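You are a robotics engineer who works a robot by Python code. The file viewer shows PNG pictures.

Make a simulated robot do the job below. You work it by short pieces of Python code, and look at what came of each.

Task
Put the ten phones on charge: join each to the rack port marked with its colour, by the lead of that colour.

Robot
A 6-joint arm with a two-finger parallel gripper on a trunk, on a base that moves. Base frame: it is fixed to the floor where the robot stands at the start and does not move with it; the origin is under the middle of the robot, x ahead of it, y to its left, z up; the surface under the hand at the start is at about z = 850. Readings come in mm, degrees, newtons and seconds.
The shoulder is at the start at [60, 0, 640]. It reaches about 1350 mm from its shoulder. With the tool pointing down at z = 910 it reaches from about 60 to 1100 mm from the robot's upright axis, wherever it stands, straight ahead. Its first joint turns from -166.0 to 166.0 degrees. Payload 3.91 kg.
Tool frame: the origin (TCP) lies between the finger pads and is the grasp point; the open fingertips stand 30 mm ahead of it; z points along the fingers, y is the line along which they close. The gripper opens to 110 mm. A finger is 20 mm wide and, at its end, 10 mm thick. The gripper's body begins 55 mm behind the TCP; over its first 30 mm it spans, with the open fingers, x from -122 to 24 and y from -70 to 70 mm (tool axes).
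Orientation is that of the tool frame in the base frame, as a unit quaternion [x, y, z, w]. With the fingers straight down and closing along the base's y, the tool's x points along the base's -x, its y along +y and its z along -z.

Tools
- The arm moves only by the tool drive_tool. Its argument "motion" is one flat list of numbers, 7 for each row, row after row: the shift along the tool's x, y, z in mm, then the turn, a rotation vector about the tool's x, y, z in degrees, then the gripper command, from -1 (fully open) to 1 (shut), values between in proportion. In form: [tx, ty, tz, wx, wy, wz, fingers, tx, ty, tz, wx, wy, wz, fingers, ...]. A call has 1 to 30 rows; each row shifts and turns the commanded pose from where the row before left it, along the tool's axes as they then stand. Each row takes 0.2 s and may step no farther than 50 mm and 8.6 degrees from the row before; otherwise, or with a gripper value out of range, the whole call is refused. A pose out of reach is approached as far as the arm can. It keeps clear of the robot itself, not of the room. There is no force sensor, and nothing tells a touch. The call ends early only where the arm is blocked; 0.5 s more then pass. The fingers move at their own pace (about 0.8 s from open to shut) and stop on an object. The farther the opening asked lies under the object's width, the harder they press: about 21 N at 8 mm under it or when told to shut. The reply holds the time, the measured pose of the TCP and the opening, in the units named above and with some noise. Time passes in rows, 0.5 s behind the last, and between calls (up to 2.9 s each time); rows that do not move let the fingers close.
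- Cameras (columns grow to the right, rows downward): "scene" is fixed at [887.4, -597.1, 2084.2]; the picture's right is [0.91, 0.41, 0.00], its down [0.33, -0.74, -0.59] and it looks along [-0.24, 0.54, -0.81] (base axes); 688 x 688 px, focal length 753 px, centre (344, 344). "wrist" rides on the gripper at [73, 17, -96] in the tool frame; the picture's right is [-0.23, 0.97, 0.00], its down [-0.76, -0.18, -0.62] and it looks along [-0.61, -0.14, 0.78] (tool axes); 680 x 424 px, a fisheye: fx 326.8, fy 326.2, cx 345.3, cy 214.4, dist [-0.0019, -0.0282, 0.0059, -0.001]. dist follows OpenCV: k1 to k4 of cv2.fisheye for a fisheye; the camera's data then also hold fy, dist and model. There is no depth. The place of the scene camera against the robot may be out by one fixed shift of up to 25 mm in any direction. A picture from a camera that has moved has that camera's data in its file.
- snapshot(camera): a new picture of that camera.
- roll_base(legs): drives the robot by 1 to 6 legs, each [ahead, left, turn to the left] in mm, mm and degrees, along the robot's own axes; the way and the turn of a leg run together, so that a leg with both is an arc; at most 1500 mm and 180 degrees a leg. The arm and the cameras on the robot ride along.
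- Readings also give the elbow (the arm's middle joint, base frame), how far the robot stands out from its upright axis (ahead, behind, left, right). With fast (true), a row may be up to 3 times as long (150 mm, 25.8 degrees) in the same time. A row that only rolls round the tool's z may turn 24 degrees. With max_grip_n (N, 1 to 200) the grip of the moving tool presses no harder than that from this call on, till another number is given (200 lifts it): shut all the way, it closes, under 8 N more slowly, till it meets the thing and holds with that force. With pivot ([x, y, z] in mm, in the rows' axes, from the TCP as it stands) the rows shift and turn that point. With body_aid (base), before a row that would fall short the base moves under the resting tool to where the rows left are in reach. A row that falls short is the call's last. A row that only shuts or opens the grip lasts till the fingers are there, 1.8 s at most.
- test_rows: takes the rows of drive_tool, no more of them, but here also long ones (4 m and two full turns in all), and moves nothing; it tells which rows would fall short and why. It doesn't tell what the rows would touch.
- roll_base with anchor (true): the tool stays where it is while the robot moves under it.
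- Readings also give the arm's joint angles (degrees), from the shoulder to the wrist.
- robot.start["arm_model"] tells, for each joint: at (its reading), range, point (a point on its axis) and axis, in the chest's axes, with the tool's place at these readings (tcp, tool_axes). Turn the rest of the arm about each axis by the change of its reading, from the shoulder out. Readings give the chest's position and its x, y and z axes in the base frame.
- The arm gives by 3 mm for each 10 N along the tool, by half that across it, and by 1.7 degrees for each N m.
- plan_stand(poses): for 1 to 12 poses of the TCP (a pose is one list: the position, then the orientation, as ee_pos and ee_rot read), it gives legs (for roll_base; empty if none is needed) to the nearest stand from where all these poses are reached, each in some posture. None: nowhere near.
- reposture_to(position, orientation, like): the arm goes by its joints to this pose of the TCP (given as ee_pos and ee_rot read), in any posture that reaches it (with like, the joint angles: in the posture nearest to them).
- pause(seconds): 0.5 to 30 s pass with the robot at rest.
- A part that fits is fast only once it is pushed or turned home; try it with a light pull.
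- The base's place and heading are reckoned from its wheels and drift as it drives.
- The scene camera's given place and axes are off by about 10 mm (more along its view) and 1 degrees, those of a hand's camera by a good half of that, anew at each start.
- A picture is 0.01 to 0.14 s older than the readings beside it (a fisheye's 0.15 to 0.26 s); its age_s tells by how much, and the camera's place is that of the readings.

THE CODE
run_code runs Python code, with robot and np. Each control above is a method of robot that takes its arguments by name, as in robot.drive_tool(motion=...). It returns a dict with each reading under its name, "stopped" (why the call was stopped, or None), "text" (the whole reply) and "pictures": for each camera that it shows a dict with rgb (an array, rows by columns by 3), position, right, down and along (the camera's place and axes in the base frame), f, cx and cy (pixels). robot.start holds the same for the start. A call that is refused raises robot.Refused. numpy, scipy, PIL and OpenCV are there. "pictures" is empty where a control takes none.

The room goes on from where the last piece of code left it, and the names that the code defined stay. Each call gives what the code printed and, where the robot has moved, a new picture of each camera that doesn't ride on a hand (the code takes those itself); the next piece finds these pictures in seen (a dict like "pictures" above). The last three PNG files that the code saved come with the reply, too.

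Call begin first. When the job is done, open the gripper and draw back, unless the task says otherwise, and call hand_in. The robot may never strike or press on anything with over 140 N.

Request:
begin()

```text
The code runs in /workdir/runs/start0.
t: 0.0
ee_pos: [460.4, 468.0, 1226.8]
ee_rot: [-0.001, 1.0, 0.001, 0.0]
opening: 110.1
joint angles: [-49.5, 5.5, 0.0, 66.9, 0.1, 107.5, 49.5]
elbow: [129.9, 77.1, 1226.4]
robot x, y, heading: [-1.3, 0.8, -0.2]
stands out: [586.0, 305.0, 537.0, 305.0]
chest position: [62.1, -0.2, 639.9]
chest axes: [[1.0, 0.0, -0.0025], [0.0, 1.0, -0.0018], [0.0025, 0.0018, 1.0]]
at 0 s; pictures: scene
```

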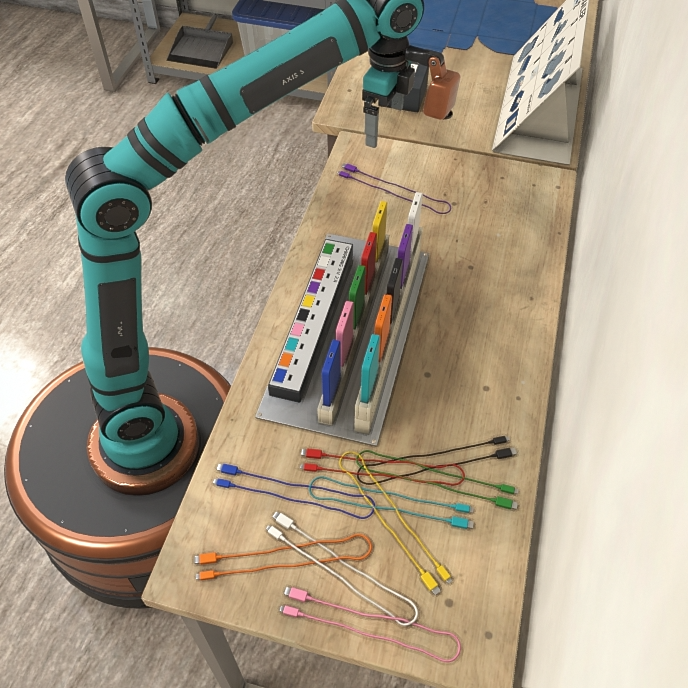

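```python
import json
s=robot.start
for k,v in s.items():
    if k!='pictures': print(k, v)
for k,v in s['pictures'].items():
    print(k,{a:b for a,b in v.items() if a!='rgb'})
from PIL import Image
r=robot.snapshot(camera='wrist')
print(r.keys()); print(r['text'])
p=r['pictures']['wrist']; print({a:b for a,b in p.items() if a!='rgb'})
Image.fromarray(p['rgb']).resize((1360,848),Image.LANCZOS).save('w.png')
Image.fromarray(s['pictures']['scene']['rgb']).resize((1376,1376),Image.LANCZOS).save('s.png')
import os; print(os.listdir('.'))
```

```text
stopped None
text t: 0.0
ee_pos: [460.4, 468.0, 1226.8]
ee_rot: [-0.001, 1.0, 0.001, 0.0]
opening: 110.1
joint angles: [-49.5, 5.5, 0.0, 66.9, 0.1, 107.5, 49.5]
elbow: [129.9, 77.1, 1226.4]
robot x, y, heading: [-1.3, 0.8, -0.2]
stands out: [586.0, 305.0, 537.0, 305.0]
chest position: [62.1, -0.2, 639.9]
chest axes: [[1.0, 0.0, -0.0025], [0.0, 1.0, -0.0018], [0.0025, 0.0018, 1.0]]
t 0.0
ee_pos [460.4, 468.0, 1226.8]
ee_rot [-0.001, 1.0, 0.001, 0.0]
opening 110.1
joint angles [-49.5, 5.5, 0.0, 66.9, 0.1, 107.5, 49.5]
elbow [129.9, 77.1, 1226.4]
robot x, y, heading [-1.3, 0.8, -0.2]
stands out [586.0, 305.0, 537.0, 305.0]
chest position [62.1, -0.2, 639.9]
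chest axes [[1.0, 0.0, -0.0025], [0.0, 1.0, -0.0018], [0.0025, 0.0018, 1.0]]
arm_model {'at': [-49.45, 5.5, 0.0, 66.88, 0.14, 107.47, 49.47], 'range': [[-164.0, 164.0], [-84.0, 118.0], [0.0, 0.0], [2.0, 147.0], [-164.0, 164.0], [-115.0, 115.0], [-172.0, 172.0]], 'point': [[-1.2, -0.9, -149.3], [-1.6, -1.2, 0.7], [9.0, 11.5, 177.7], [63.8, 75.9, 586.6], [162.9, 191.9, 684.1], [393.2, 461.2, 797.8], [393.4, 461.6, 727.8]], 'axis': [[0.0025, 0.0018, -1.0], [-0.7599, 0.6501, -0.0007], [0.0, 0.0, 0.0], [-0.7599, 0.6501, -0.0007], [0.6188, 0.7237, 0.3056], [-0.7604, 0.6495, 0.0016], [0.0024, 0.0053, -1.0]], 'slides': [False, False, False, False, False, False, False], 'tcp': [393.7, 462.3, 592.8], 'tool_axes': [[-1.0, -0.0005, -0.0024], [-0.0005, 1.0, 0.0053], [0.0024, 0.0053, -1.0]]}
scene {'position': array([ 887.4, -597.1, 2084.2]), 'right': array([0.9121, 0.4101, 0.    ]), 'down': array([ 0.3308, -0.7358, -0.591 ]), 'along': array([-0.2423,  0.539 , -0.8067]), 'f': 753.1, 'cx': 344.0, 'cy': 344.0, 'age_s': 0.067}
wrist {'position': array([ 388.1,  482.7, 1323.2]), 'right': array([ 0.2265,  0.974 , -0.    ]), 'down': array([ 0.7641, -0.1778,  0.6201]), 'along': array([ 0.604 , -0.1405, -0.7845]), 'f': 326.8, 'cx': 345.3, 'cy': 214.4, 'fy': 326.2, 'dist': array([-0.0019, -0.0282,  0.0059, -0.001 ]), 'model': 'fisheye', 'age_s': 0.167}
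dict_keys(['stopped', 'text', 'taken', 'pictures'])
taken
{'position': array([ 388.1,  482.7, 1323.2]), 'right': array([ 0.2265,  0.974 , -0.    ]), 'down': array([ 0.7641, -0.1778,  0.6201]), 'along': array([ 0.604 , -0.1405, -0.7845]), 'f': 326.8, 'cx': 345.3, 'cy': 214.4, 'fy': 326.2, 'dist': array([-0.0019, -0.0282,  0.0059, -0.001 ]), 'model': 'fisheye', 'age_s': 0.167}
['now.json', '.link', '.new', '.mark', 's.png', 'w.png', '.shown', 'printed.txt', 'pics']
at 0 s; pictures: w.png, s.png
```

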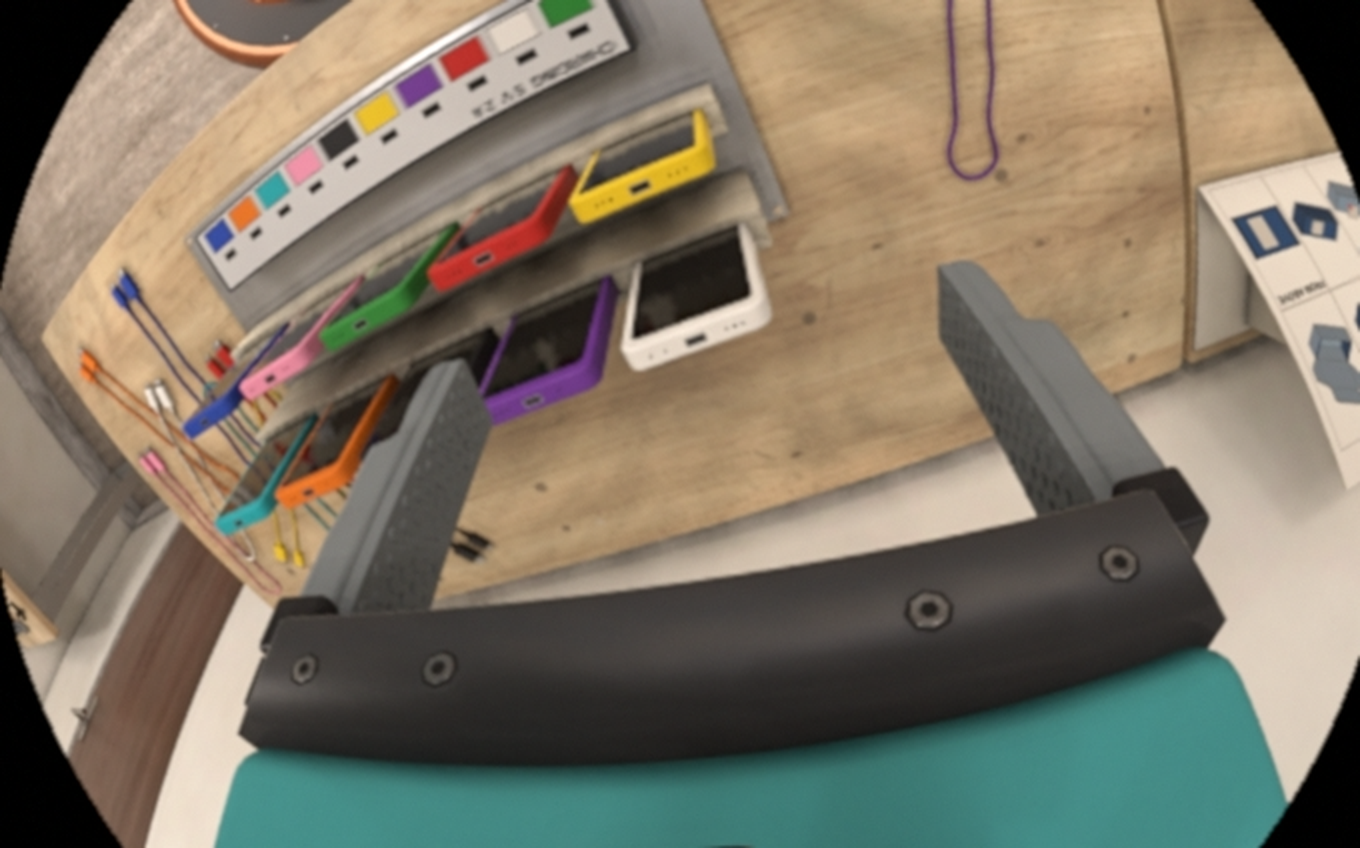

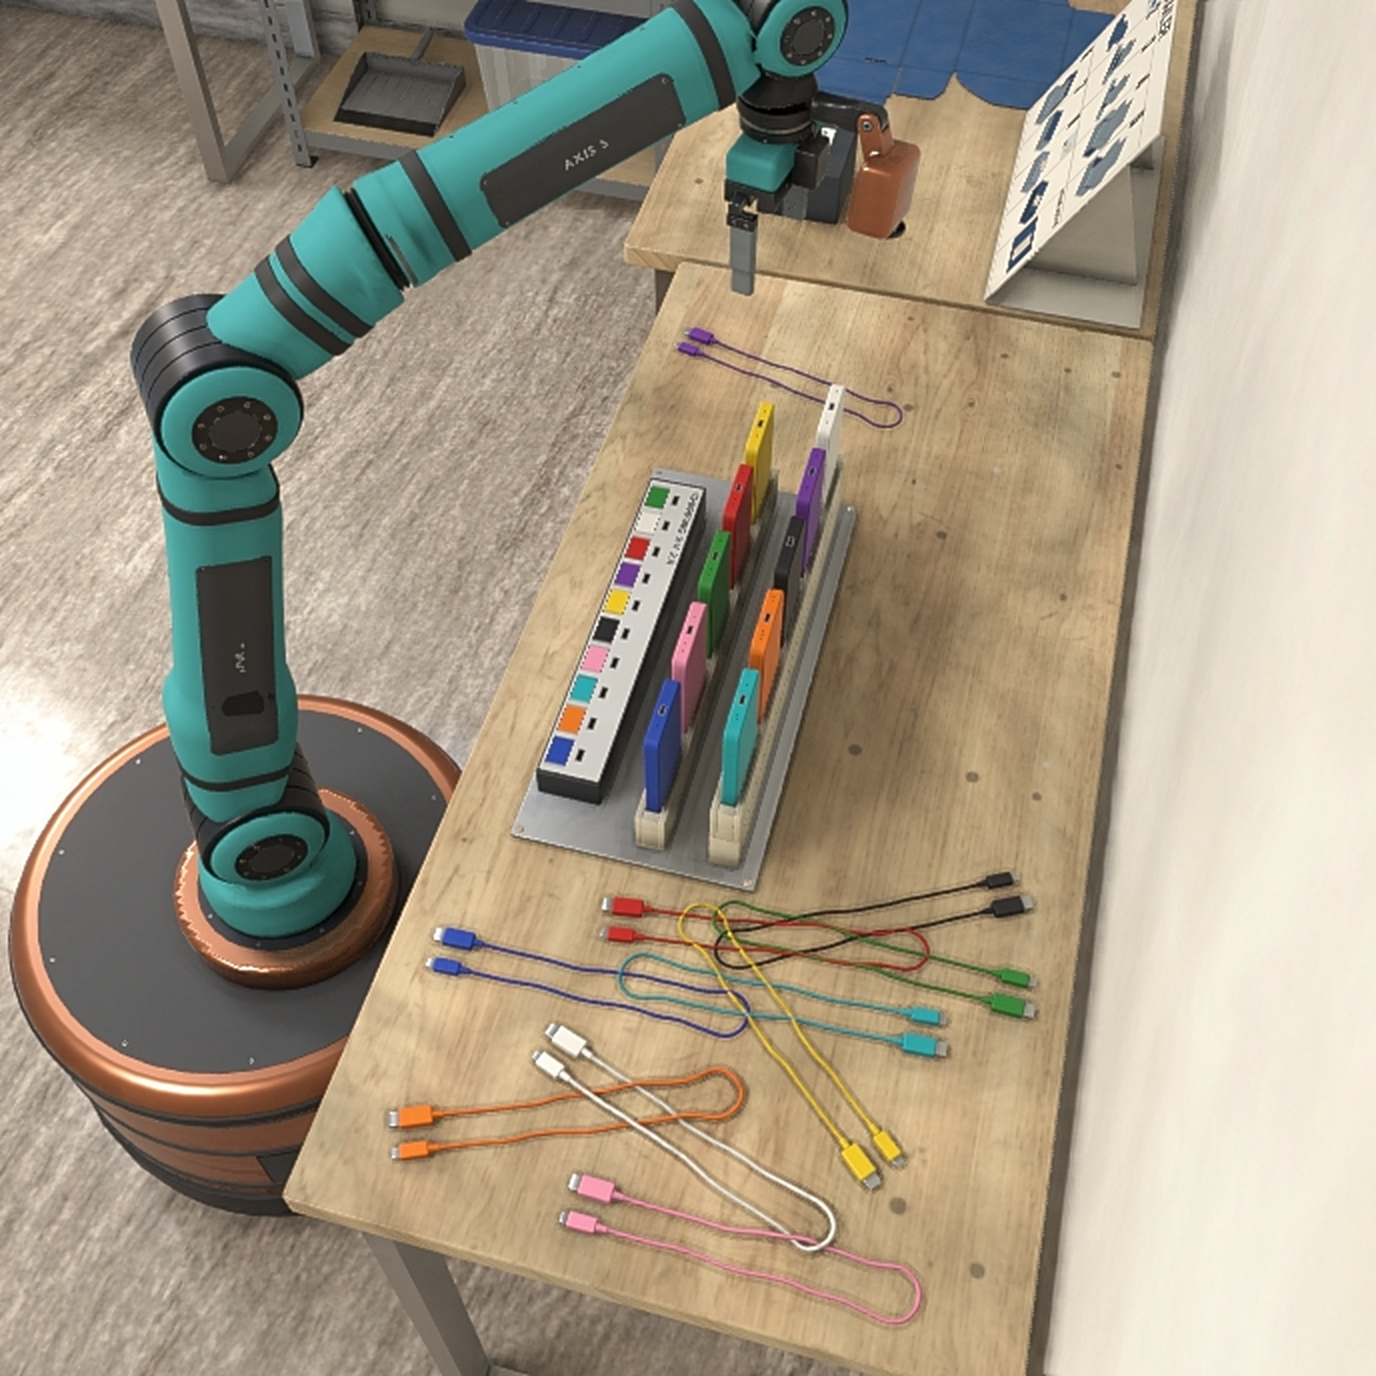

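```python
lib = r'''
import numpy as np, cv2, pickle, os, time
from scipy.spatial.transform import Rotation as Rot, Slerp
from scipy.optimize import least_squares
from PIL import Image, ImageDraw
np.set_printoptions(precision=2, suppress=True, linewidth=160)
def unit(v):
    v=np.array(v,float); return v/np.linalg.norm(v)
def camR(p): return np.array([p['right'],p['down'],p['along']]).T
def sray(p,u,v):
    return camR(p)@np.array([(u-p['cx'])/p['f'],(v-p['cy'])/p['f'],1.])
def s2w(p,u,v,z):
    d=sray(p,u,v); o=np.array(p['position']); return o+d*(z-o[2])/d[2]
def save(img,name,scale=1,box=None):
    im=Image.fromarray(np.asarray(img).astype(np.uint8))
    if box is not None: im=im.crop(box)
    if scale!=1: im=im.resize((int(im.width*scale),int(im.height*scale)),Image.BICUBIC)
    im.save(name)
'''
open('lib0.py','w').write(lib); exec(lib)
S0=robot.start['pictures']['scene']
pts={'tableFR':(285,1197,850),'tableFL':(682,263,850),'tableBL':(1150,340,850),'tableB':(1030,1370,850),
'plate1':(512,833,853),'plate2':(753,889,853),'plate3':(856,505,853),'plate4':(656,469,853),
'rackbot':(538,792,853),'rackbot2':(600,803,853),
'portblue':(580,755,890),'portgreen':(676,500,890),
'blueA':(458,938,855),'blueC':(446,966,855),'blueloop':(748,1015,852),
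'orA':(414,1116,855),'orC':(413,1150,855),'whA':(568,1040,855),'whC':(548,1065,855),'pkA':(597,1188,855),'pkC':(582,1222,855),
'redA':(627,907,855),'redC':(620,934,855),'yA':(858,1163,855),'yC':(888,1147,855),'tealA':(919,1045,855),'tealC':(926,1016,855),
'grA':(1008,1005,855),'grC':(1014,978,855),'bkA':(1008,906,855),'bkC':(998,881,855),'puA':(702,336,855),'puC':(690,349,855),'puloop':(902,415,852),
'phblue':(662,710,1000),'phteal':(742,700,1000),'phyel':(761,424,1000),'phwh':(832,406,1000),'holder':(650,848,853),'holder2':(723,865,853)}
for k,(u,v,z) in pts.items(): print(k,s2w(S0,u/2,v/2,z))
```

```text
tableFR [ 428.08 -375.6   850.  ]
tableFL [233.07 839.69 850.  ]
tableBL [815.65 940.32 850.  ]
tableB [1019.04 -253.65  850.  ]
plate1 [435.42   2.03 853.  ]
plate2 [666.63  40.36 853.  ]
plate3 [584.57 532.32 853.  ]
plate4 [358.25 491.47 853.  ]
rackbot [436.63  52.78 853.  ]
rackbot2 [496.67  66.12 853.  ]
portblue [467.37  86.55 890.  ]
portgreen [413.49 425.43 890.  ]
blueA [ 443.6  -115.84  855.  ]
blueC [ 447.43 -144.36  855.  ]
blueloop [710.61 -75.77 852.  ]
orA [ 491.1 -275.1  855. ]
orC [ 504.99 -300.45  855.  ]
whA [ 578.21 -162.09  855.  ]
whC [ 572.86 -189.29  855.  ]
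pkA [ 657.47 -266.21  855.  ]
pkC [ 658.54 -295.59  855.  ]
redA [569.11 -25.06 855.  ]
redC [575.14 -52.32 855.  ]
yA [ 844.04 -159.87  855.  ]
yC [ 862.01 -137.18  855.  ]
tealA [856.23 -42.08 855.  ]
tealC [853.05 -14.21 855.  ]
grA [915.26  25.06 855.  ]
grC [912.51  52.02 855.  ]
bkA [886.52 118.78 855.  ]
bkC [870.42 139.95 855.  ]
puA [315.38 717.01 855.  ]
puC [311.66 689.51 855.  ]
puloop [583.27 689.79 852.  ]
phblue [ 550.69   95.94 1000.  ]
phteal [ 610.86  134.92 1000.  ]
phyel [ 492.53  463.56 1000.  ]
phwh [ 549.34  518.13 1000.  ]
holder [561.47  40.8  853.  ]
holder2 [631.32  52.21 853.  ]
at 0 s; pictures: none, as the robot has not moved
```

```python
lib1 = r'''
DIST=np.array([-0.0019,-0.0282,0.0059,-0.001]); FX,FY,CX,CY=326.8,326.2,345.3,214.4
def fproj(Pc):
    Pc=np.atleast_2d(Pc); r=np.hypot(Pc[:,0],Pc[:,1])+1e-12; th=np.arctan2(r,Pc[:,2]); t2=th*th
    td=th*(1+t2*(DIST[0]+t2*(DIST[1]+t2*(DIST[2]+t2*DIST[3]))))
    return np.stack([CX+FX*td*Pc[:,0]/r, CY+FY*td*Pc[:,1]/r],1)
def fray(uv):
    uv=np.atleast_2d(np.array(uv,float)); x=(uv[:,0]-CX)/FX; y=(uv[:,1]-CY)/FY; td=np.hypot(x,y)+1e-12; th=td.copy()
    for _ in range(20):
        t2=th*th; th=td/(1+t2*(DIST[0]+t2*(DIST[1]+t2*(DIST[2]+t2*DIST[3]))))
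    return np.stack([np.sin(th)*x/td,np.sin(th)*y/td,np.cos(th)],1)
def tri(os_,ds):
    A=np.zeros((3,3));b=np.zeros(3)
    for o,d in zip(os_,ds):
        d=unit(d);M=np.eye(3)-np.outer(d,d);A+=M;b+=M@o
    X=np.linalg.solve(A,b)
    return X,[float(np.linalg.norm(np.cross(unit(d),X-o))) for o,d in zip(os_,ds)]
'''
open('lib1.py','w').write(lib1); exec(lib1)
W0=robot.start['pictures']['wrist']
for k,(a,b) in {'yel':((761,424),(640,187)),'wh':((832,406),(696,339)),'red':((739,487),(485,259)),'blue':((662,710),(204,423)),'pgreen':((676,500),(578,31)),'pblue':((580,755),(230,254)),'plate':((856,505),(789,212))}.items():
    print(k,tri([S0['position'],W0['position']],[sray(S0,a[0]/2,a[1]/2),camR(W0)@fray([b[0]/2,b[1]/2])[0]]))
R=Rot.from_quat(robot.start['ee_rot']).as_matrix()
print(R.T@(W0['position']-np.array(robot.start['ee_pos']))); print(R.T@camR(W0))
save(S0['rgb'],'s.png',4,(190,420,540,680))
save(S0['rgb'],'s2.png',5,(250,180,440,450))
```

```text
yel (array([ 486.84,  443.08, 1012.34]), [12.831231825091628, 12.831231825091441])
wh (array([ 556.99,  455.38, 1049.69]), [12.444290658788361, 12.444290658788459])
red (array([ 501.61,  353.2 , 1014.62]), [12.006808866424457, 12.006808866424386])
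blue (array([ 546.11,   81.54, 1016.9 ]), [10.446054542740459, 10.446054542740399])
pgreen (array([404.76, 414.63, 897.88]), [12.505203380689414, 12.505203380689405])
pblue (array([459.27,  80.66, 896.36]), [10.397051432339458, 10.397051432339353])
plate (array([575.58, 525.21, 849.55]), [11.947965885272518, 11.947965885273016])
[ 72.27  15.04 -96.37]
[[-0.23 -0.76 -0.6 ]
 [ 0.97 -0.18 -0.14]
 [ 0.   -0.62  0.78]]
at 0 s; pictures: s.png, s2.png
```

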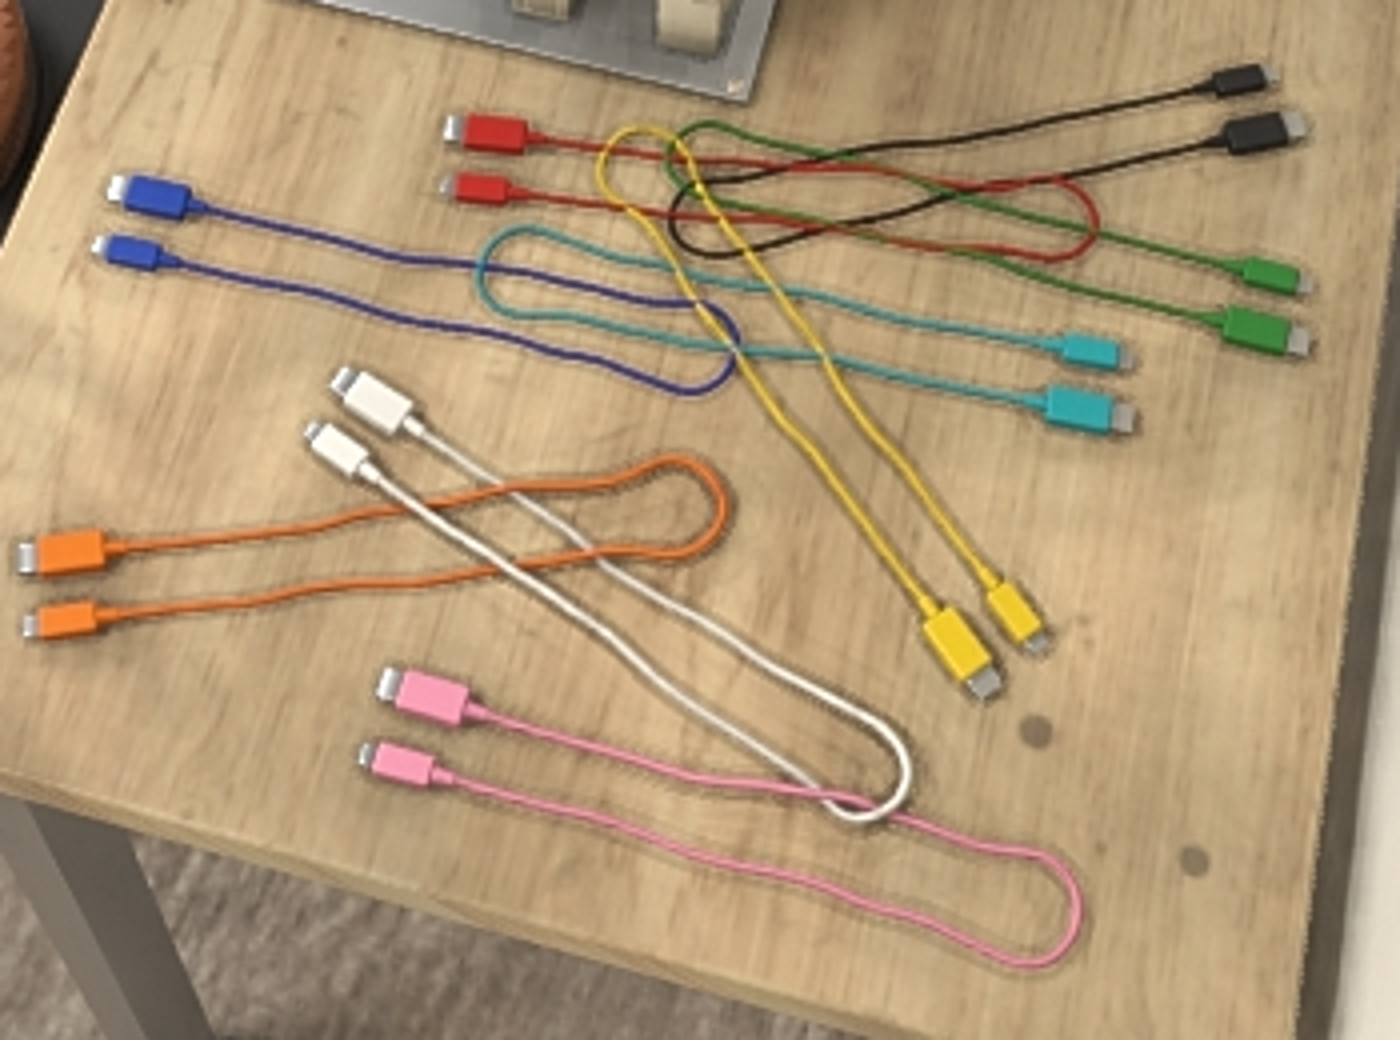

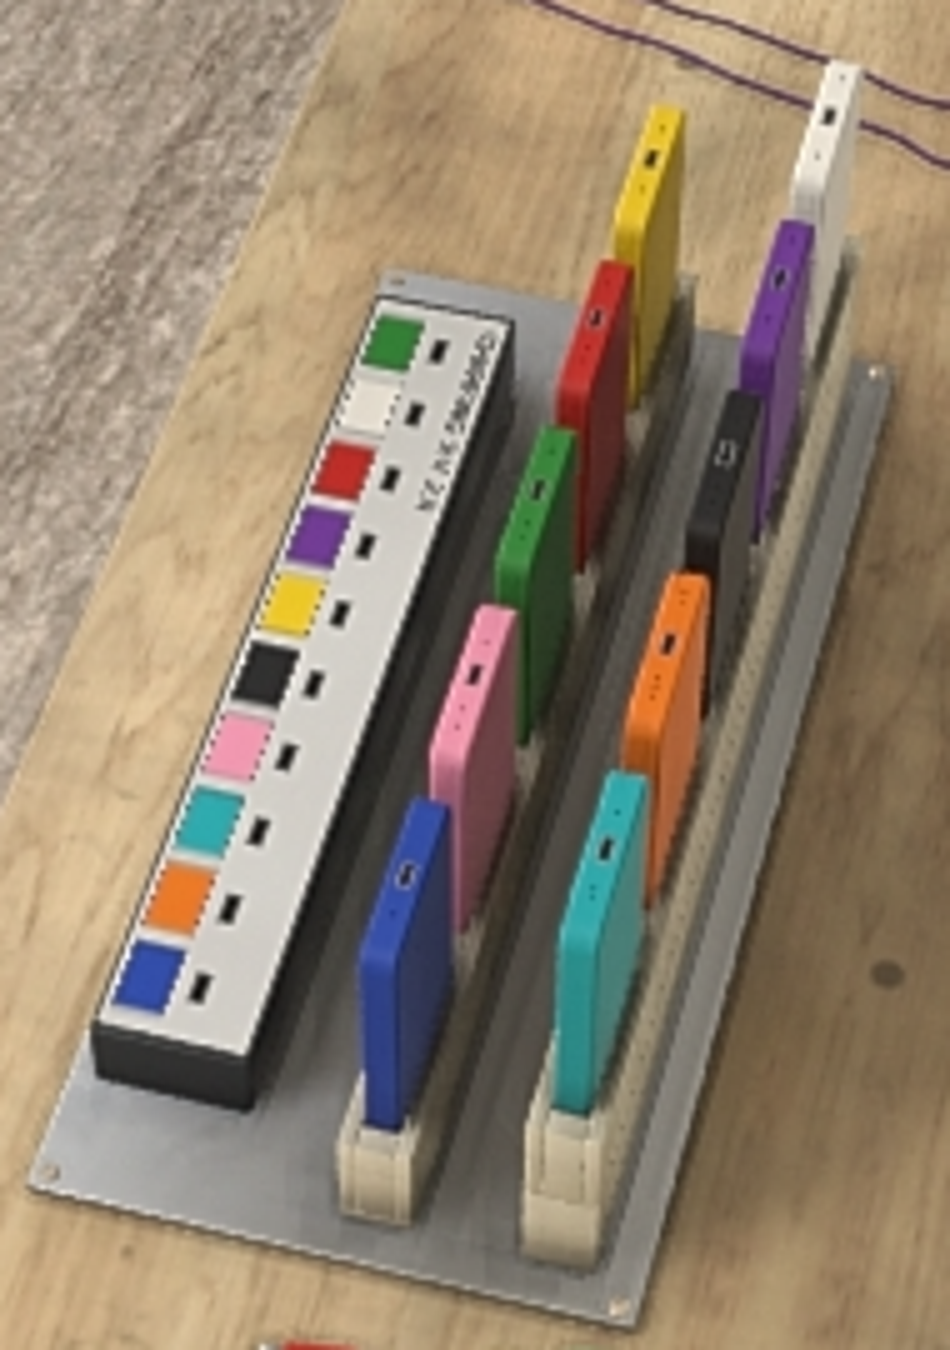

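```python
AM=robot.start['arm_model']
lib2 = r'''
AM=robot.start['arm_model']
JI=[0,1,3,4,5,6]
JP=np.array(AM['point'])[JI]; JA=np.array(AM['axis'])[JI]; JA=JA/np.linalg.norm(JA,axis=1)[:,None]
J0=np.array(AM['at'])[JI]; JR=np.array(AM['range'])[JI]
T0p=np.array(AM['tcp']); T0R=Rot.from_matrix(np.array(AM['tool_axes']).T).as_matrix()
def rv(v): return cv2.Rodrigues(np.array(v,float))[0]
def lg(R): return Rot.from_matrix(R).as_rotvec()
def fk(q,chest,full=False):
    cp,cR=chest
    R=cR.copy(); t=cp.copy(); P=[];A=[]
    for i in range(6):
        P.append(R@JP[i]+t); A.append(R@JA[i])
        Ri=rv(JA[i]*np.radians(q[i]-J0[i])); t=t+R@(JP[i]-Ri@JP[i]); R=R@Ri
    p=R@T0p+t; Rt=R@T0R
    return (p,Rt,np.array(P),np.array(A)) if full else (p,Rt)
def ik(p,R,q0,chest,n=40):
    q=np.array(q0,float)
    for _ in range(n):
        pp,RR,P,A=fk(q,chest,True)
        e=np.r_[p-pp,200*lg(R@RR.T)]
        if np.linalg.norm(e)<0.02: break
        J=np.vstack([np.cross(A,pp-P).T,200*A.T])
        dq=np.linalg.solve(J.T@J+4*np.eye(6),J.T@e); m=np.abs(dq).max()
        if m>0.3: dq*=0.3/m
        q+=np.degrees(dq)
    return q,np.linalg.norm(e)
def getchest(r): return np.array(r['chest position']),Rot.from_matrix(np.array(r['chest axes']).T).as_matrix()
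def getq(r): return np.array(r['joint angles'])[JI]
def getpose(r): return np.array(r['ee_pos']),Rot.from_quat(r['ee_rot']).as_matrix()
'''
open('lib2.py','w').write(lib2); exec(lib2)
rs=[robot.pause(seconds=0.5) for _ in range(8)]
for r in rs: print(r['t'],r['ee_pos'],r['ee_rot'],r['opening'],r['joint angles'],r['chest position'],r['robot x, y, heading'])
print(fk(getq(r),getchest(r)))
for i in range(5):
    r=robot.snapshot(camera='wrist'); p=r['pictures']['wrist']; print(p['position'],list(p['right']),list(p['along']))
print(robot.test_rows(motion=[0,0,10,0,0,0,-1]))
```

```text
0.5 [460.2, 467.6, 1226.4] [-0.001, 1.0, 0.0, -0.001] 110.1 [-49.4, 5.5, 0.0, 67.0, 0.1, 107.5, 49.4] [62.1, -0.2, 639.9] [-1.3, 0.8, -0.2]
1.0 [460.5, 468.4, 1227.0] [-0.001, 1.0, 0.0, -0.001] 110.1 [-49.5, 5.6, 0.0, 66.8, 0.1, 107.6, 49.5] [62.1, -0.2, 639.9] [-1.3, 0.8, -0.2]
1.5 [460.6, 468.4, 1226.9] [-0.001, 1.0, 0.0, -0.001] 110.1 [-49.5, 5.6, 0.0, 66.8, 0.1, 107.6, 49.5] [62.1, -0.2, 639.9] [-1.3, 0.8, -0.2]
2.0 [460.6, 468.4, 1227.0] [-0.001, 1.0, 0.0, -0.001] 110.1 [-49.5, 5.6, 0.0, 66.8, 0.1, 107.6, 49.5] [62.1, -0.2, 639.9] [-1.3, 0.8, -0.2]
2.5 [460.6, 468.4, 1227.0] [-0.001, 1.0, 0.0, -0.001] 110.1 [-49.5, 5.6, 0.0, 66.8, 0.1, 107.6, 49.5] [62.1, -0.2, 639.9] [-1.3, 0.8, -0.2]
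3.1 [460.6, 468.4, 1226.9] [-0.001, 1.0, 0.0, -0.001] 110.1 [-49.5, 5.6, 0.0, 66.8, 0.1, 107.6, 49.5] [62.1, -0.2, 639.9] [-1.3, 0.8, -0.2]
3.6 [460.6, 468.4, 1227.0] [-0.001, 1.0, 0.0, -0.001] 110.1 [-49.5, 5.6, 0.0, 66.8, 0.1, 107.6, 49.5] [62.1, -0.2, 639.9] [-1.3, 0.8, -0.2]
4.1 [460.6, 468.4, 1226.9] [-0.001, 1.0, 0.0, -0.001] 110.1 [-49.5, 5.6, 0.0, 66.8, 0.1, 107.6, 49.5] [62.1, -0.2, 639.9] [-1.3, 0.8, -0.2]
(array([ 457.34,  463.85, 1230.52]), array([[-1., -0., -0.],
       [-0.,  1.,  0.],
       [ 0.,  0., -1.]]))
[ 388.3  483.2 1323.4] [np.float64(0.2265), np.float64(0.974), np.float64(-0.0012)] [np.float64(0.6033), np.float64(-0.1413), np.float64(-0.7849)]
[ 388.3  483.2 1323.4] [np.float64(0.2265), np.float64(0.974), np.float64(-0.0012)] [np.float64(0.6033), np.float64(-0.1413), np.float64(-0.7849)]
[ 388.3  483.2 1323.4] [np.float64(0.2265), np.float64(0.974), np.float64(-0.0012)] [np.float64(0.6033), np.float64(-0.1413), np.float64(-0.7849)]
[ 388.3  483.2 1323.4] [np.float64(0.2265), np.float64(0.974), np.float64(-0.0012)] [np.float64(0.6033), np.float64(-0.1413), np.float64(-0.7849)]
[ 388.3  483.2 1323.4] [np.float64(0.2265), np.float64(0.974), np.float64(-0.0012)] [np.float64(0.6033), np.float64(-0.1413), np.float64(-0.7849)]
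{'stopped': None, 'text': 'every row is in reach', 'every row is in reach': '', 'pictures': {}}
at 4 s; pictures: scene
```

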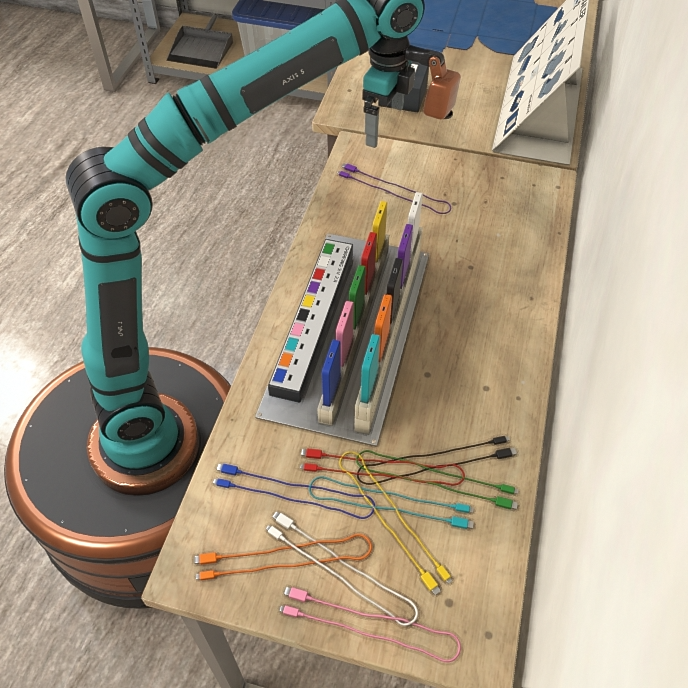

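```python
lib3 = r'''
class St: pass
if 'st' not in globals():
    st=St(); st.r=robot.pause(seconds=0.5); st.p,st.R=getpose(st.r); st.g=-1.0; st.n=0; st.shots={}
def gcmd(w): return float(np.clip(1-2*w/110.,-1,1))
def rows_to(p0,R0,p1,R1,g,step=40,astep=7):
    n=int(max(1,np.ceil(np.linalg.norm(p1-p0)/step),np.ceil(np.degrees(np.linalg.norm(lg(R0.T@R1)))/astep)))
    w=lg(R0.T@R1); rows=[]
    for i in range(n):
        Ri=R0@rv(w*i/n); rows.append(list(Ri.T@(p1-p0)/n)+list(np.degrees(w/n))+[g])
    return rows
def drive(rows,**kw):
    for i in range(0,len(rows),30):
        r=robot.drive_tool(motion=[float(x) for row in rows[i:i+30] for x in row],**kw)
        st.r=r
        if r['stopped']:
            print('STOPPED',r['stopped']); st.p,st.R=getpose(r); raise RuntimeError(r['text'])
    return r
def path(poses,g=None,step=40,astep=7,hold=0,**kw):
    if g is not None: st.g=g
    rows=[];p0,R0=st.p,st.R
    for p,R in poses:
        p=np.array(p,float); rows+=rows_to(p0,R0,p,R,st.g,step,astep); p0,R0=p,R
    rows+=[[0,0,0,0,0,0,st.g]]*hold
    r=drive(rows,**kw); st.p,st.R=p0,R0
    return r
def move(p,R=None,**kw): return path([(p,st.R if R is None else R)],**kw)
def err():
    p,R=getpose(st.r); return p-st.p, np.degrees(lg(R@st.R.T))
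def shot(name=None,n=1):
    ims=[]
    for i in range(n):
        r=robot.snapshot(camera='wrist'); p=r['pictures']['wrist']; ims.append(p['rgb'])
    p=dict(p); p['rgb']=np.mean(ims,0).round().astype(np.uint8); p['r']={k:v for k,v in st.r.items() if k not in('pictures','text')}
    st.n+=1; p['id']=st.n; st.shots[name or st.n]=p
    os.makedirs('shots',exist_ok=True); pickle.dump(p,open('shots/%s.pk'%(name or st.n),'wb'))
    return p
def Rz(a): return rv([0,0,np.radians(a)])
def Ry(a): return rv([0,np.radians(a),0])
def Rx(a): return rv([np.radians(a),0,0])
RD=np.diag([-1.,1,-1])
'''
open('lib3.py','w').write(lib3); exec(lib3)
r=move([400,350,1150],RD); print(r['text']); print(err(), list(r['pictures']))
for i in range(3):
    r=drive([[0,0,0,0,0,0,-1]]); print(r['t'],err())
p=shot('c0'); save(p['rgb'],'w.png',2)
```

```text
t: 6.7
ee_pos: [401.6, 348.2, 1153.6]
ee_rot: [-0.001, 1.0, 0.001, -0.001]
opening: 110.1
joint angles: [-45.6, -9.3, 0.0, 90.7, 0.1, 98.5, 45.6]
elbow: [25.5, -32.9, 1234.5]
joints allow a turn about the tool's z of: [120.0, -210.0]
robot x, y, heading: [-1.3, 0.8, -0.2]
stands out: [527.0, 305.0, 418.0, 305.0]
chest position: [61.2, 0.8, 639.5]
chest axes: [[1.0, 0.0, -0.0018], [0.0, 1.0, -0.0008], [0.0018, 0.0008, 1.0]]
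(array([ 1.6, -1.8,  3.6]), array([0.11, 0.11, 0.11])) []
6.9 (array([ 1.7, -1.8,  3.6]), array([0.11, 0.11, 0.11]))
7.2 (array([ 1.6, -1.7,  3.6]), array([0.  , 0.11, 0.11]))
7.5 (array([ 1.7, -1.7,  3.6]), array([0.  , 0.11, 0.11]))
at 8 s; pictures: scene, w.png
```

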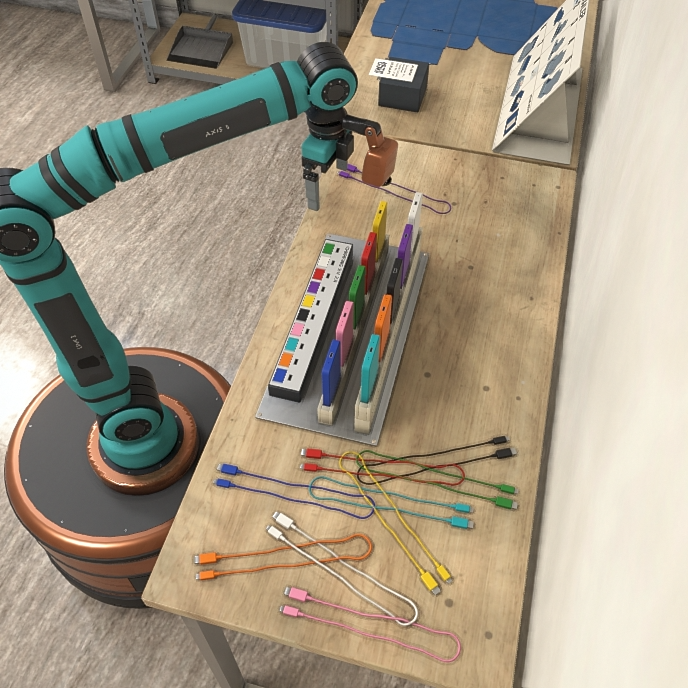

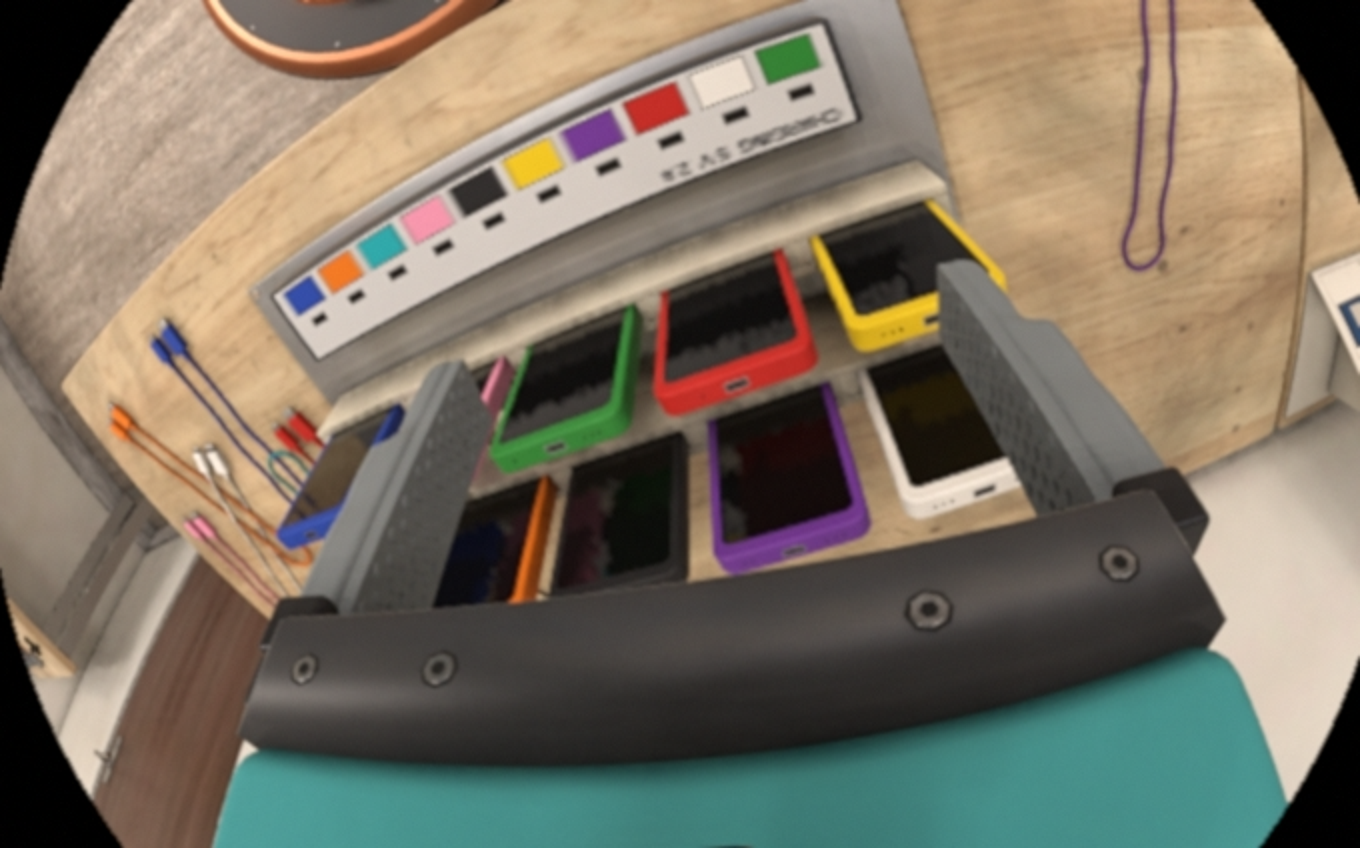

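```python
lib4 = r'''
def RB(yaw,t):
    t=np.radians(t); z=np.array([np.sin(t),0,-np.cos(t)]); x=np.array([np.cos(t),0,np.sin(t)])
    return Rz(yaw)@np.array([x,np.cross(z,x),z]).T
def wrap(q): return (q+180)%360-180
def iks(p,R,chest):
    out=[]
    az=-np.degrees(np.arctan2(p[1]-chest[0][1],p[0]-chest[0][0]))
    for j5 in (0,90,-90):
      for j7 in (0,150):
        q,e=ik(np.array(p,float),R,[az,0,90,j5,60,j7],chest); q=wrap(q)
        if e<0.5 and q[2]>0 and not any(np.abs(q-o).max()<1 for o in out): out.append(q)
    return out
def margin(q): return np.minimum(q-JR[:,0],JR[:,1]-q).min()
def go(p,R=None,tol=0.25,it=3,**kw):
    p=np.array(p,float); R=st.R if R is None else R
    move(p,R,**kw)
    return fix(tol,it)
def fix(tol=0.25,it=3):
    p,R=st.p,st.R
    for i in range(it):
        ep,er=err()
        if np.linalg.norm(ep)<tol and np.linalg.norm(er)<0.25: break
        if np.linalg.norm(ep)>15: print('big error',ep); break
        st.p,Rm=getpose(st.r)
        if np.linalg.norm(er)>0.2: st.R=Rm
        move(p,R,hold=1)
    return err()
'''
open('lib4.py','w').write(lib4); exec(lib4)
cp,cR=getchest(st.r)
T={'rblue':([459,81,915],RB(9,50)),'rgreen':([405,415,915],RB(9,50)),'pblue':([546,81,1035],RB(9,50)),'pwh':([557,455,1070],RB(9,50)),'pteal':([615,90,1070],RB(9,50)),
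'blue':([443,-116,858],RB(180+8,40)),'orange':([491,-275,858],RB(180+33,40)),'white':([578,-162,858],RB(180-11,40)),'pink':([657,-266,858],RB(180+4,40)),'red':([569,-25,858],RB(180+15,40)),'purple':([315,717,858],RB(180-5,40)),
'yel':([844,-160,858],RB(-35,40)),'teal':([856,-42,858],RB(12,40)),'green':([915,25,858],RB(12,40)),'black':([886,119,858],RB(36,40))}
for k,(p,R) in T.items():
    if not k[0] in 'rp' or k in('pink','red','purple'):
        R=R@Rz(180)
    print(k,[ (q.round(),round(margin(q))) for q in iks(np.array(p)-22*R[:,2],R,(cp,cR))])
```

```text
rblue [(array([ -13.,  -36.,  140.,   -8.,   26., -170.]), 2)]
rgreen [(array([-66., -14., 126., -56.,  51., -92.]), 21)]
pblue [(array([ -10.,  -27.,  123.,   -1.,   34., -179.]), -7)]
pwh [(array([ -53.,   -5.,  102.,  -43.,   51., -118.]), 45)]
pteal [(array([  -9.,  -20.,  115.,   -1.,   36., -179.]), -7)]
blue [(array([ 10.,  -2., 118., -12., 102., 163.]), 9)]
orange [(array([ 19.,   3., 113., -31.,  91., 135.]), 24)]
white [(array([ 16.,  12., 102.,  -3., 106., 175.]), -3)]
pink [(array([ 19.,  21.,  89., -15., 107., 158.]), 8)]
red [(array([ -1.,   9., 106.,  -9., 104., 167.]), 5)]
purple [(array([ -60.,   23.,   86.,   36.,   90., -121.]), 25)]
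yel [(array([  6.,  10., 104., -33.,  34.,  51.]), 43)]
teal [(array([  6.,   9., 105.,  24.,  29., -36.]), 42)]
green [(array([  0.,  14.,  99.,  17.,  29., -24.]), 48)]
black [(array([ -3.,  14.,  99.,  35.,  37., -56.]), 48), (array([  -3.,   14.,   99., -145.,  -37.,  124.]), 19)]
at 8 s; pictures: none, as the robot has not moved
```

```python
lib5 = r'''
def toolpts(w=110):
    P=[]
    for s in(-1,1):
        for x in(-10,10):
            for z in(30,0,-30):
                for y in(w/2,w/2+10): P.append([x,s*y,z])
    for x in(-24,24):
        for y in(-70,0,70):
            for z in(-55,-85,-120): P.append([x,y,z])
    for x in(-122,-95,-70):
        for y in(-35,0,35):
            for z in(-55,-100,-150): P.append([x,y,z])
    P.append([73,17,-96])
    return np.array(P,float)
def dense(poses,p0=None,R0=None,step=30,astep=6):
    p0=st.p if p0 is None else p0; R0=st.R if R0 is None else R0; out=[]
    for p,R in poses:
        p=np.array(p,float); w=lg(R0.T@R); n=int(max(1,np.ceil(np.linalg.norm(p-p0)/step),np.ceil(np.degrees(np.linalg.norm(w))/astep)))
        for i in range(1,n+1): out.append((p0+(p-p0)*i/n,R0@rv(w*i/n)))
        p0,R0=p,R
    return out
def check(poses,verbose=False):
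    ch=getchest(st.r); q=getq(st.r); mm=999; Q=[]; ee=0; jump=0
    for p,R in dense(poses):
        q2,e=ik(p,R,q,ch); jump=max(jump,np.abs(q2-q).max()); q=q2; Q.append(q); ee=max(ee,e); mm=min(mm,margin(q))
    if verbose: print('margin %.1f ikerr %.1f jump %.1f'%(mm,ee,jump),'q end',q.round(),'min',np.min(Q,0).round(),'max',np.max(Q,0).round())
    return mm>1.5 and ee<1 and jump<40
def jpath(p,R,q1=None):
    ch=getchest(st.r); q0=getq(st.r); p=np.array(p,float)
    if q1 is None:
        c=[q for q in iks(p,R,ch) if margin(q)>1.5]
        c.sort(key=lambda q:(q[4]<0,np.abs(q-q0).max())); q1=c[0]
    pa,Ra=fk(q0,ch); n=int(np.ceil(np.abs(q1-q0).max()/5))+1; out=[]
    for i in range(1,n):
        s=i/n; pp,RR=fk(q0+(q1-q0)*s,ch); out.append((pp+(1-s)*(st.p-pa),rv((1-s)*lg(st.R@Ra.T))@RR))
    return out+[(p,R)]
def lowest(poses):
    T=toolpts(st.r['opening']); return min((T@R.T+p)[:,2].min() for p,R in poses)
def gop(poses,fixit=True,**kw):
    if not check(poses): check(poses,True); raise RuntimeError('path not ok')
    path(poses,**kw)
    return fix() if fixit else None
'''
open('lib5.py','w').write(lib5); exec(lib5)
print(fix())
ims=[]
for i,(p,R) in enumerate([([420,200,1120],Rz(9)@RD),([380,120,1100],Rz(25)@RD),([400,400,1110],Rz(-25)@RD),([400,300,1130],Rz(70)@RD),([420,300,1130],Rz(-70)@RD)]):
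    P=[(p,R)]
    if i==4: P=[([410,300,1130],RD)]+P
    print(gop(P),st.r['joint angles']); s=shot('c%d'%(i+1),2); ims.append(s['rgb'])
save(np.vstack([np.hstack(ims[:2]),np.hstack(ims[2:4]),np.hstack([ims[4],ims[4]*0])]),'w.png')
```

```text
(array([-0.1, -0.4,  0.8]), array([0.11, 0.11, 0.11]))
(array([-0.2, -0.3,  0.5]), array([0.22, 0.13, 0.18])) [-29.1, -16.9, 0.0, 100.6, 0.1, 96.1, 19.9]
(array([-0.9, -1.8,  1.4]), array([-0.06, -0.25, -0.29])) [-20.6, -24.1, 0.0, 107.8, 0.0, 95.9, -4.1]
(array([1. , 0.2, 1.2]), array([0.  , 0.  , 0.04])) [-49.7, -6.5, 0.0, 92.6, 0.0, 93.7, 74.7]
(array([ 0.7, -1.4,  0.8]), array([ 0.07, -0.09, -0.2 ])) [-41.6, -12.9, 0.0, 96.3, -0.2, 96.4, -28.3]
(array([2.4, 0. , 0.6]), array([-0.25,  0.04,  0.11])) [-39.8, -11.3, 0.0, 95.0, -0.1, 96.3, 109.7]
at 32 s; pictures: scene, w.png
```

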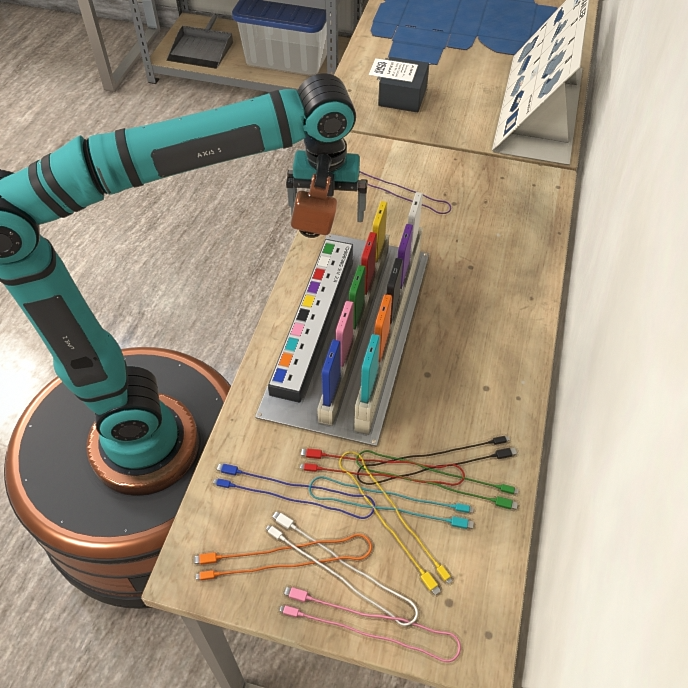

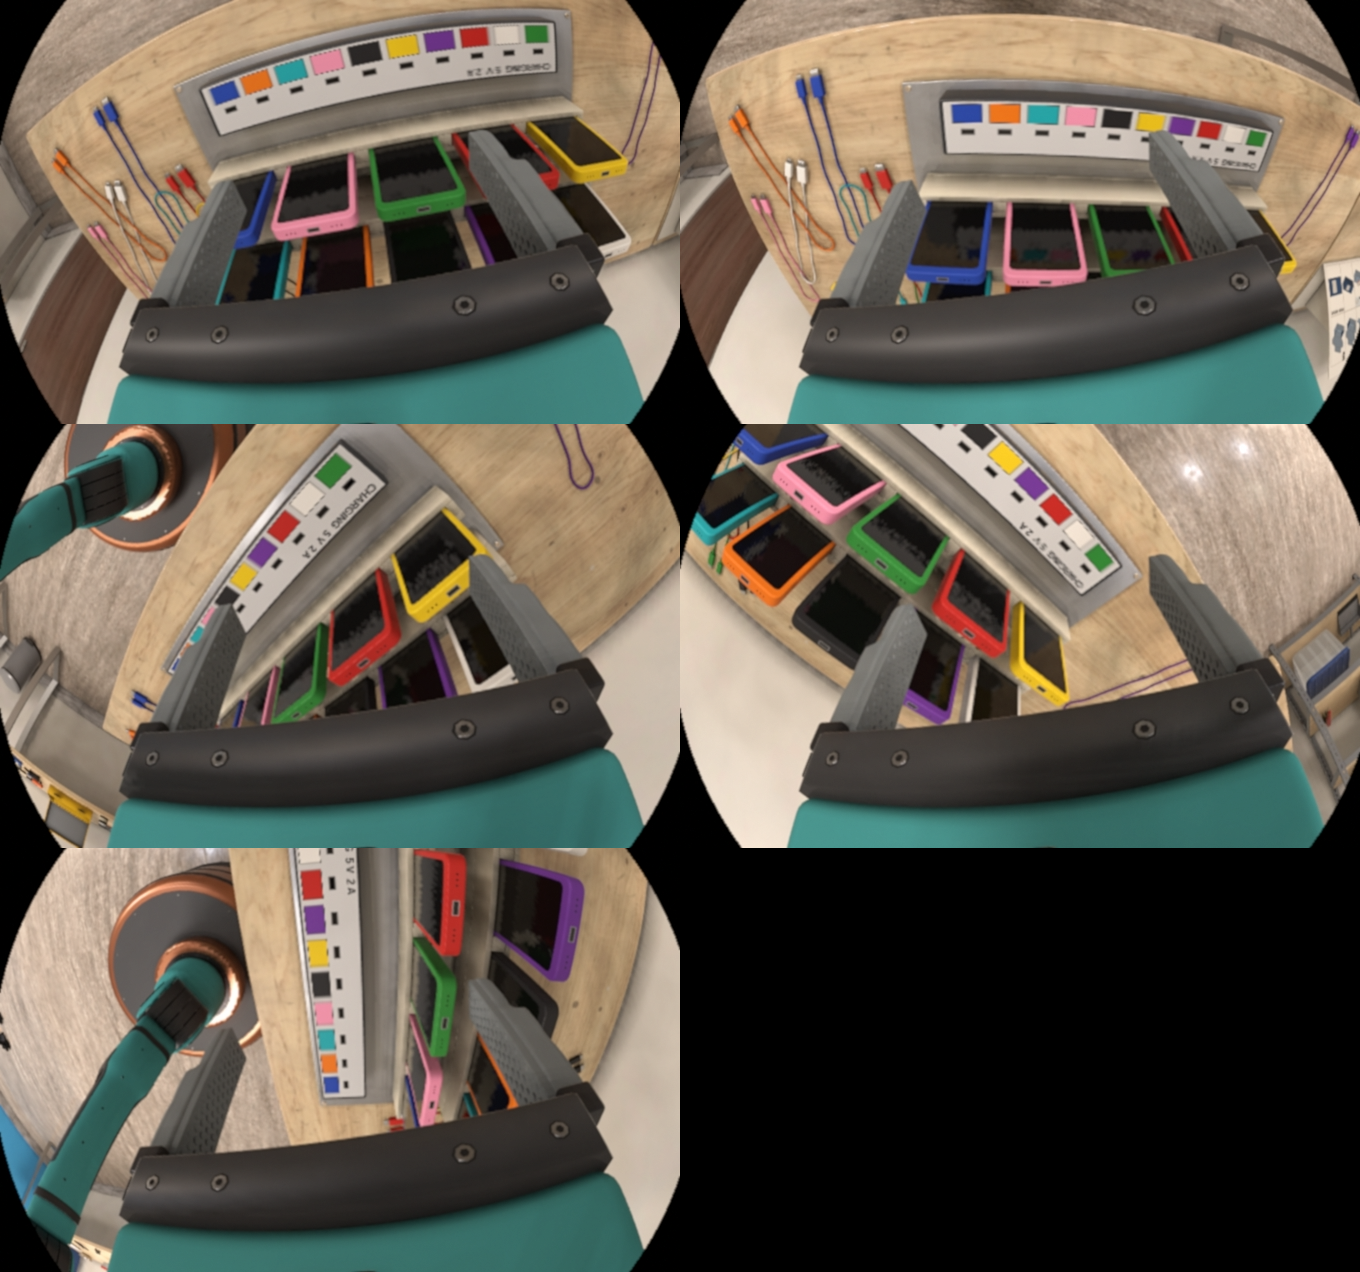

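```python
def step(d,hold=0):
    R=getpose(st.r)[1]
    return drive([list(R.T@np.array(d,float))+[0,0,0,st.g]]+[[0,0,0,0,0,0,st.g]]*hold)
p0,R0=getpose(st.r)
for ax in range(3):
    cum=np.zeros(3); p0,R0=getpose(st.r)
    for d in [0,1,1,1,1,-1,-1,-1,-1,-1,-1,5,-3]:
        v=np.zeros(3); v[ax]=d; cum+=v
        t0=st.r['t']; r=step(v); p,R=getpose(r); r2=robot.pause(seconds=0.5)
        print(cum,p-p0,np.array(r2['ee_pos'])-p0,np.degrees(lg(R@R0.T)),round(r['t']-t0,1)); st.r=r2
```

```text
[0. 0. 0.] [ 0.  -0.1  0.1] [-0.1 -0.1  0.1] [0.16 0.03 0.09] 0.2
[1. 0. 0.] [ 0.2  1.1 -2.3] [ 0.5  1.1 -0.4] [0.16 0.03 0.09] 0.7
[2. 0. 0.] [ 1.  -0.1 -0.6] [ 0.6 -0.1 -0.2] [0.16 0.03 0.09] 1.0
[3. 0. 0.] [ 2.6  1.3 -0.2] [ 2.5  1.2 -0.1] [0.16 0.03 0.09] 0.5
[4. 0. 0.] [ 2.7  1.5 -0.3] [ 2.7  1.6 -0.3] [0.16 0.03 0.09] 0.6
[3. 0. 0.] [ 2.1  1.5 -0.4] [ 2.3  1.4 -0.4] [0.16 0.03 0.09] 0.5
[2. 0. 0.] [ 0.6  1.  -0.1] [ 0.5  1.  -0.1] [0.16 0.03 0.09] 0.4
[1. 0. 0.] [1.4 0.4 0.3] [ 1.4  0.4 -1.2] [0.16 0.03 0.09] 0.4
[0. 0. 0.] [-1.1  0.   0.9] [-1.   0.   0.7] [ 0.09 -0.07  0.09] 0.6
[-1.  0.  0.] [-1.5  1.6 -0.4] [-1.5  1.5 -0.4] [0.16 0.03 0.09] 0.5
[-2.  0.  0.] [-1.6 -0.2 -0.1] [-1.6 -0.2 -0.2] [0.16 0.03 0.09] 0.6
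[3. 0. 0.] [2.  0.3 0.6] [1.9 0.4 0.7] [0.16 0.03 0.09] 0.7
[0. 0. 0.] [0.7 1.  0.6] [0.9 1.1 0.5] [ 0.09 -0.07  0.09] 0.5
[0. 0. 0.] [0. 0. 0.] [0. 0. 0.] [0. 0. 0.] 0.3
[0. 1. 0.] [0. 0. 0.] [0. 0. 0.] [0. 0. 0.] 0.3
[0. 2. 0.] [-2.2  1.6  0.2] [-2.1  1.7  0.4] [0. 0. 0.] 0.8
[0. 3. 0.] [-1.5  2.9 -0.8] [-1.2  3.  -0.9] [0. 0. 0.] 0.8
[0. 4. 0.] [-1.9  2.9  0.4] [-1.9  3.   0.3] [0. 0. 0.] 0.9
[0. 3. 0.] [-1.9  3.   0.3] [-1.9  3.   0.3] [0. 0. 0.] 0.2
[0. 2. 0.] [-1.4  1.4  0. ] [-1.3  1.5  0. ] [0. 0. 0.] 0.6
[0. 1. 0.] [-1.4  1.4 -0.1] [-0.1  0.7  0.2] [0. 0. 0.] 0.4
[0. 0. 0.] [-0.2  0.6  0.2] [-0.9 -1.5  0.3] [0. 0. 0.] 0.5
[ 0. -1.  0.] [-1.  -1.5  0.3] [-1.  -1.5  0.3] [0. 0. 0.] 0.3
[ 0. -2.  0.] [-2.3 -3.2  0.4] [-2.2 -3.2  0.3] [0. 0. 0.] 0.6
[0. 3. 0.] [-0.5  2.1 -1. ] [-0.6  2.  -0.8] [0. 0. 0.] 0.7
[0. 0. 0.] [-2.7  0.  -1.3] [-2.2 -0.5 -1.3] [0. 0. 0.] 0.7
[0. 0. 0.] [0. 0. 0.] [-0.1  0.   0. ] [0. 0. 0.] 0.3
[0. 0. 1.] [-0.7 -0.3  2.2] [-0.8 -0.3  2.3] [0. 0. 0.] 0.5
[0. 0. 2.] [ 0.5 -0.1  1.9] [ 0.6 -0.1  2. ] [0. 0. 0.] 0.4
[0. 0. 3.] [ 0.1 -0.1  3.8] [ 0.2 -0.2  3.8] [0. 0. 0.] 0.4
[0. 0. 4.] [ 1.  -0.3  2.9] [ 1.  -0.3  2.9] [0. 0. 0.] 0.6
[0. 0. 3.] [0.7 0.8 3.2] [0.7 0.8 3.2] [0. 0. 0.] 0.6
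[0. 0. 2.] [0.8 0.7 3.2] [ 0.1 -0.1  3.3] [0. 0. 0.] 0.3
[0. 0. 1.] [2.1 1.2 1.4] [2.1 1.2 1.3] [0. 0. 0.] 0.5
[0. 0. 0.] [-0.2 -0.8  1.7] [ 0.  -0.5  1.5] [0. 0. 0.] 0.5
[ 0.  0. -1.] [ 0.  -0.4  1.5] [ 0.  -0.5  1.5] [0. 0. 0.] 0.2
[ 0.  0. -2.] [-0.7 -1.1 -1. ] [-0.6 -1.1 -1.2] [0. 0. 0.] 0.6
[0. 0. 3.] [-0.6  0.8  2.4] [-0.6  0.7  2.5] [0. 0. 0.] 0.6
[0. 0. 0.] [ 1.4 -0.5  0.6] [ 1.5 -0.5  0.5] [0. 0. 0.] 0.7
at 72 s; pictures: scene
```

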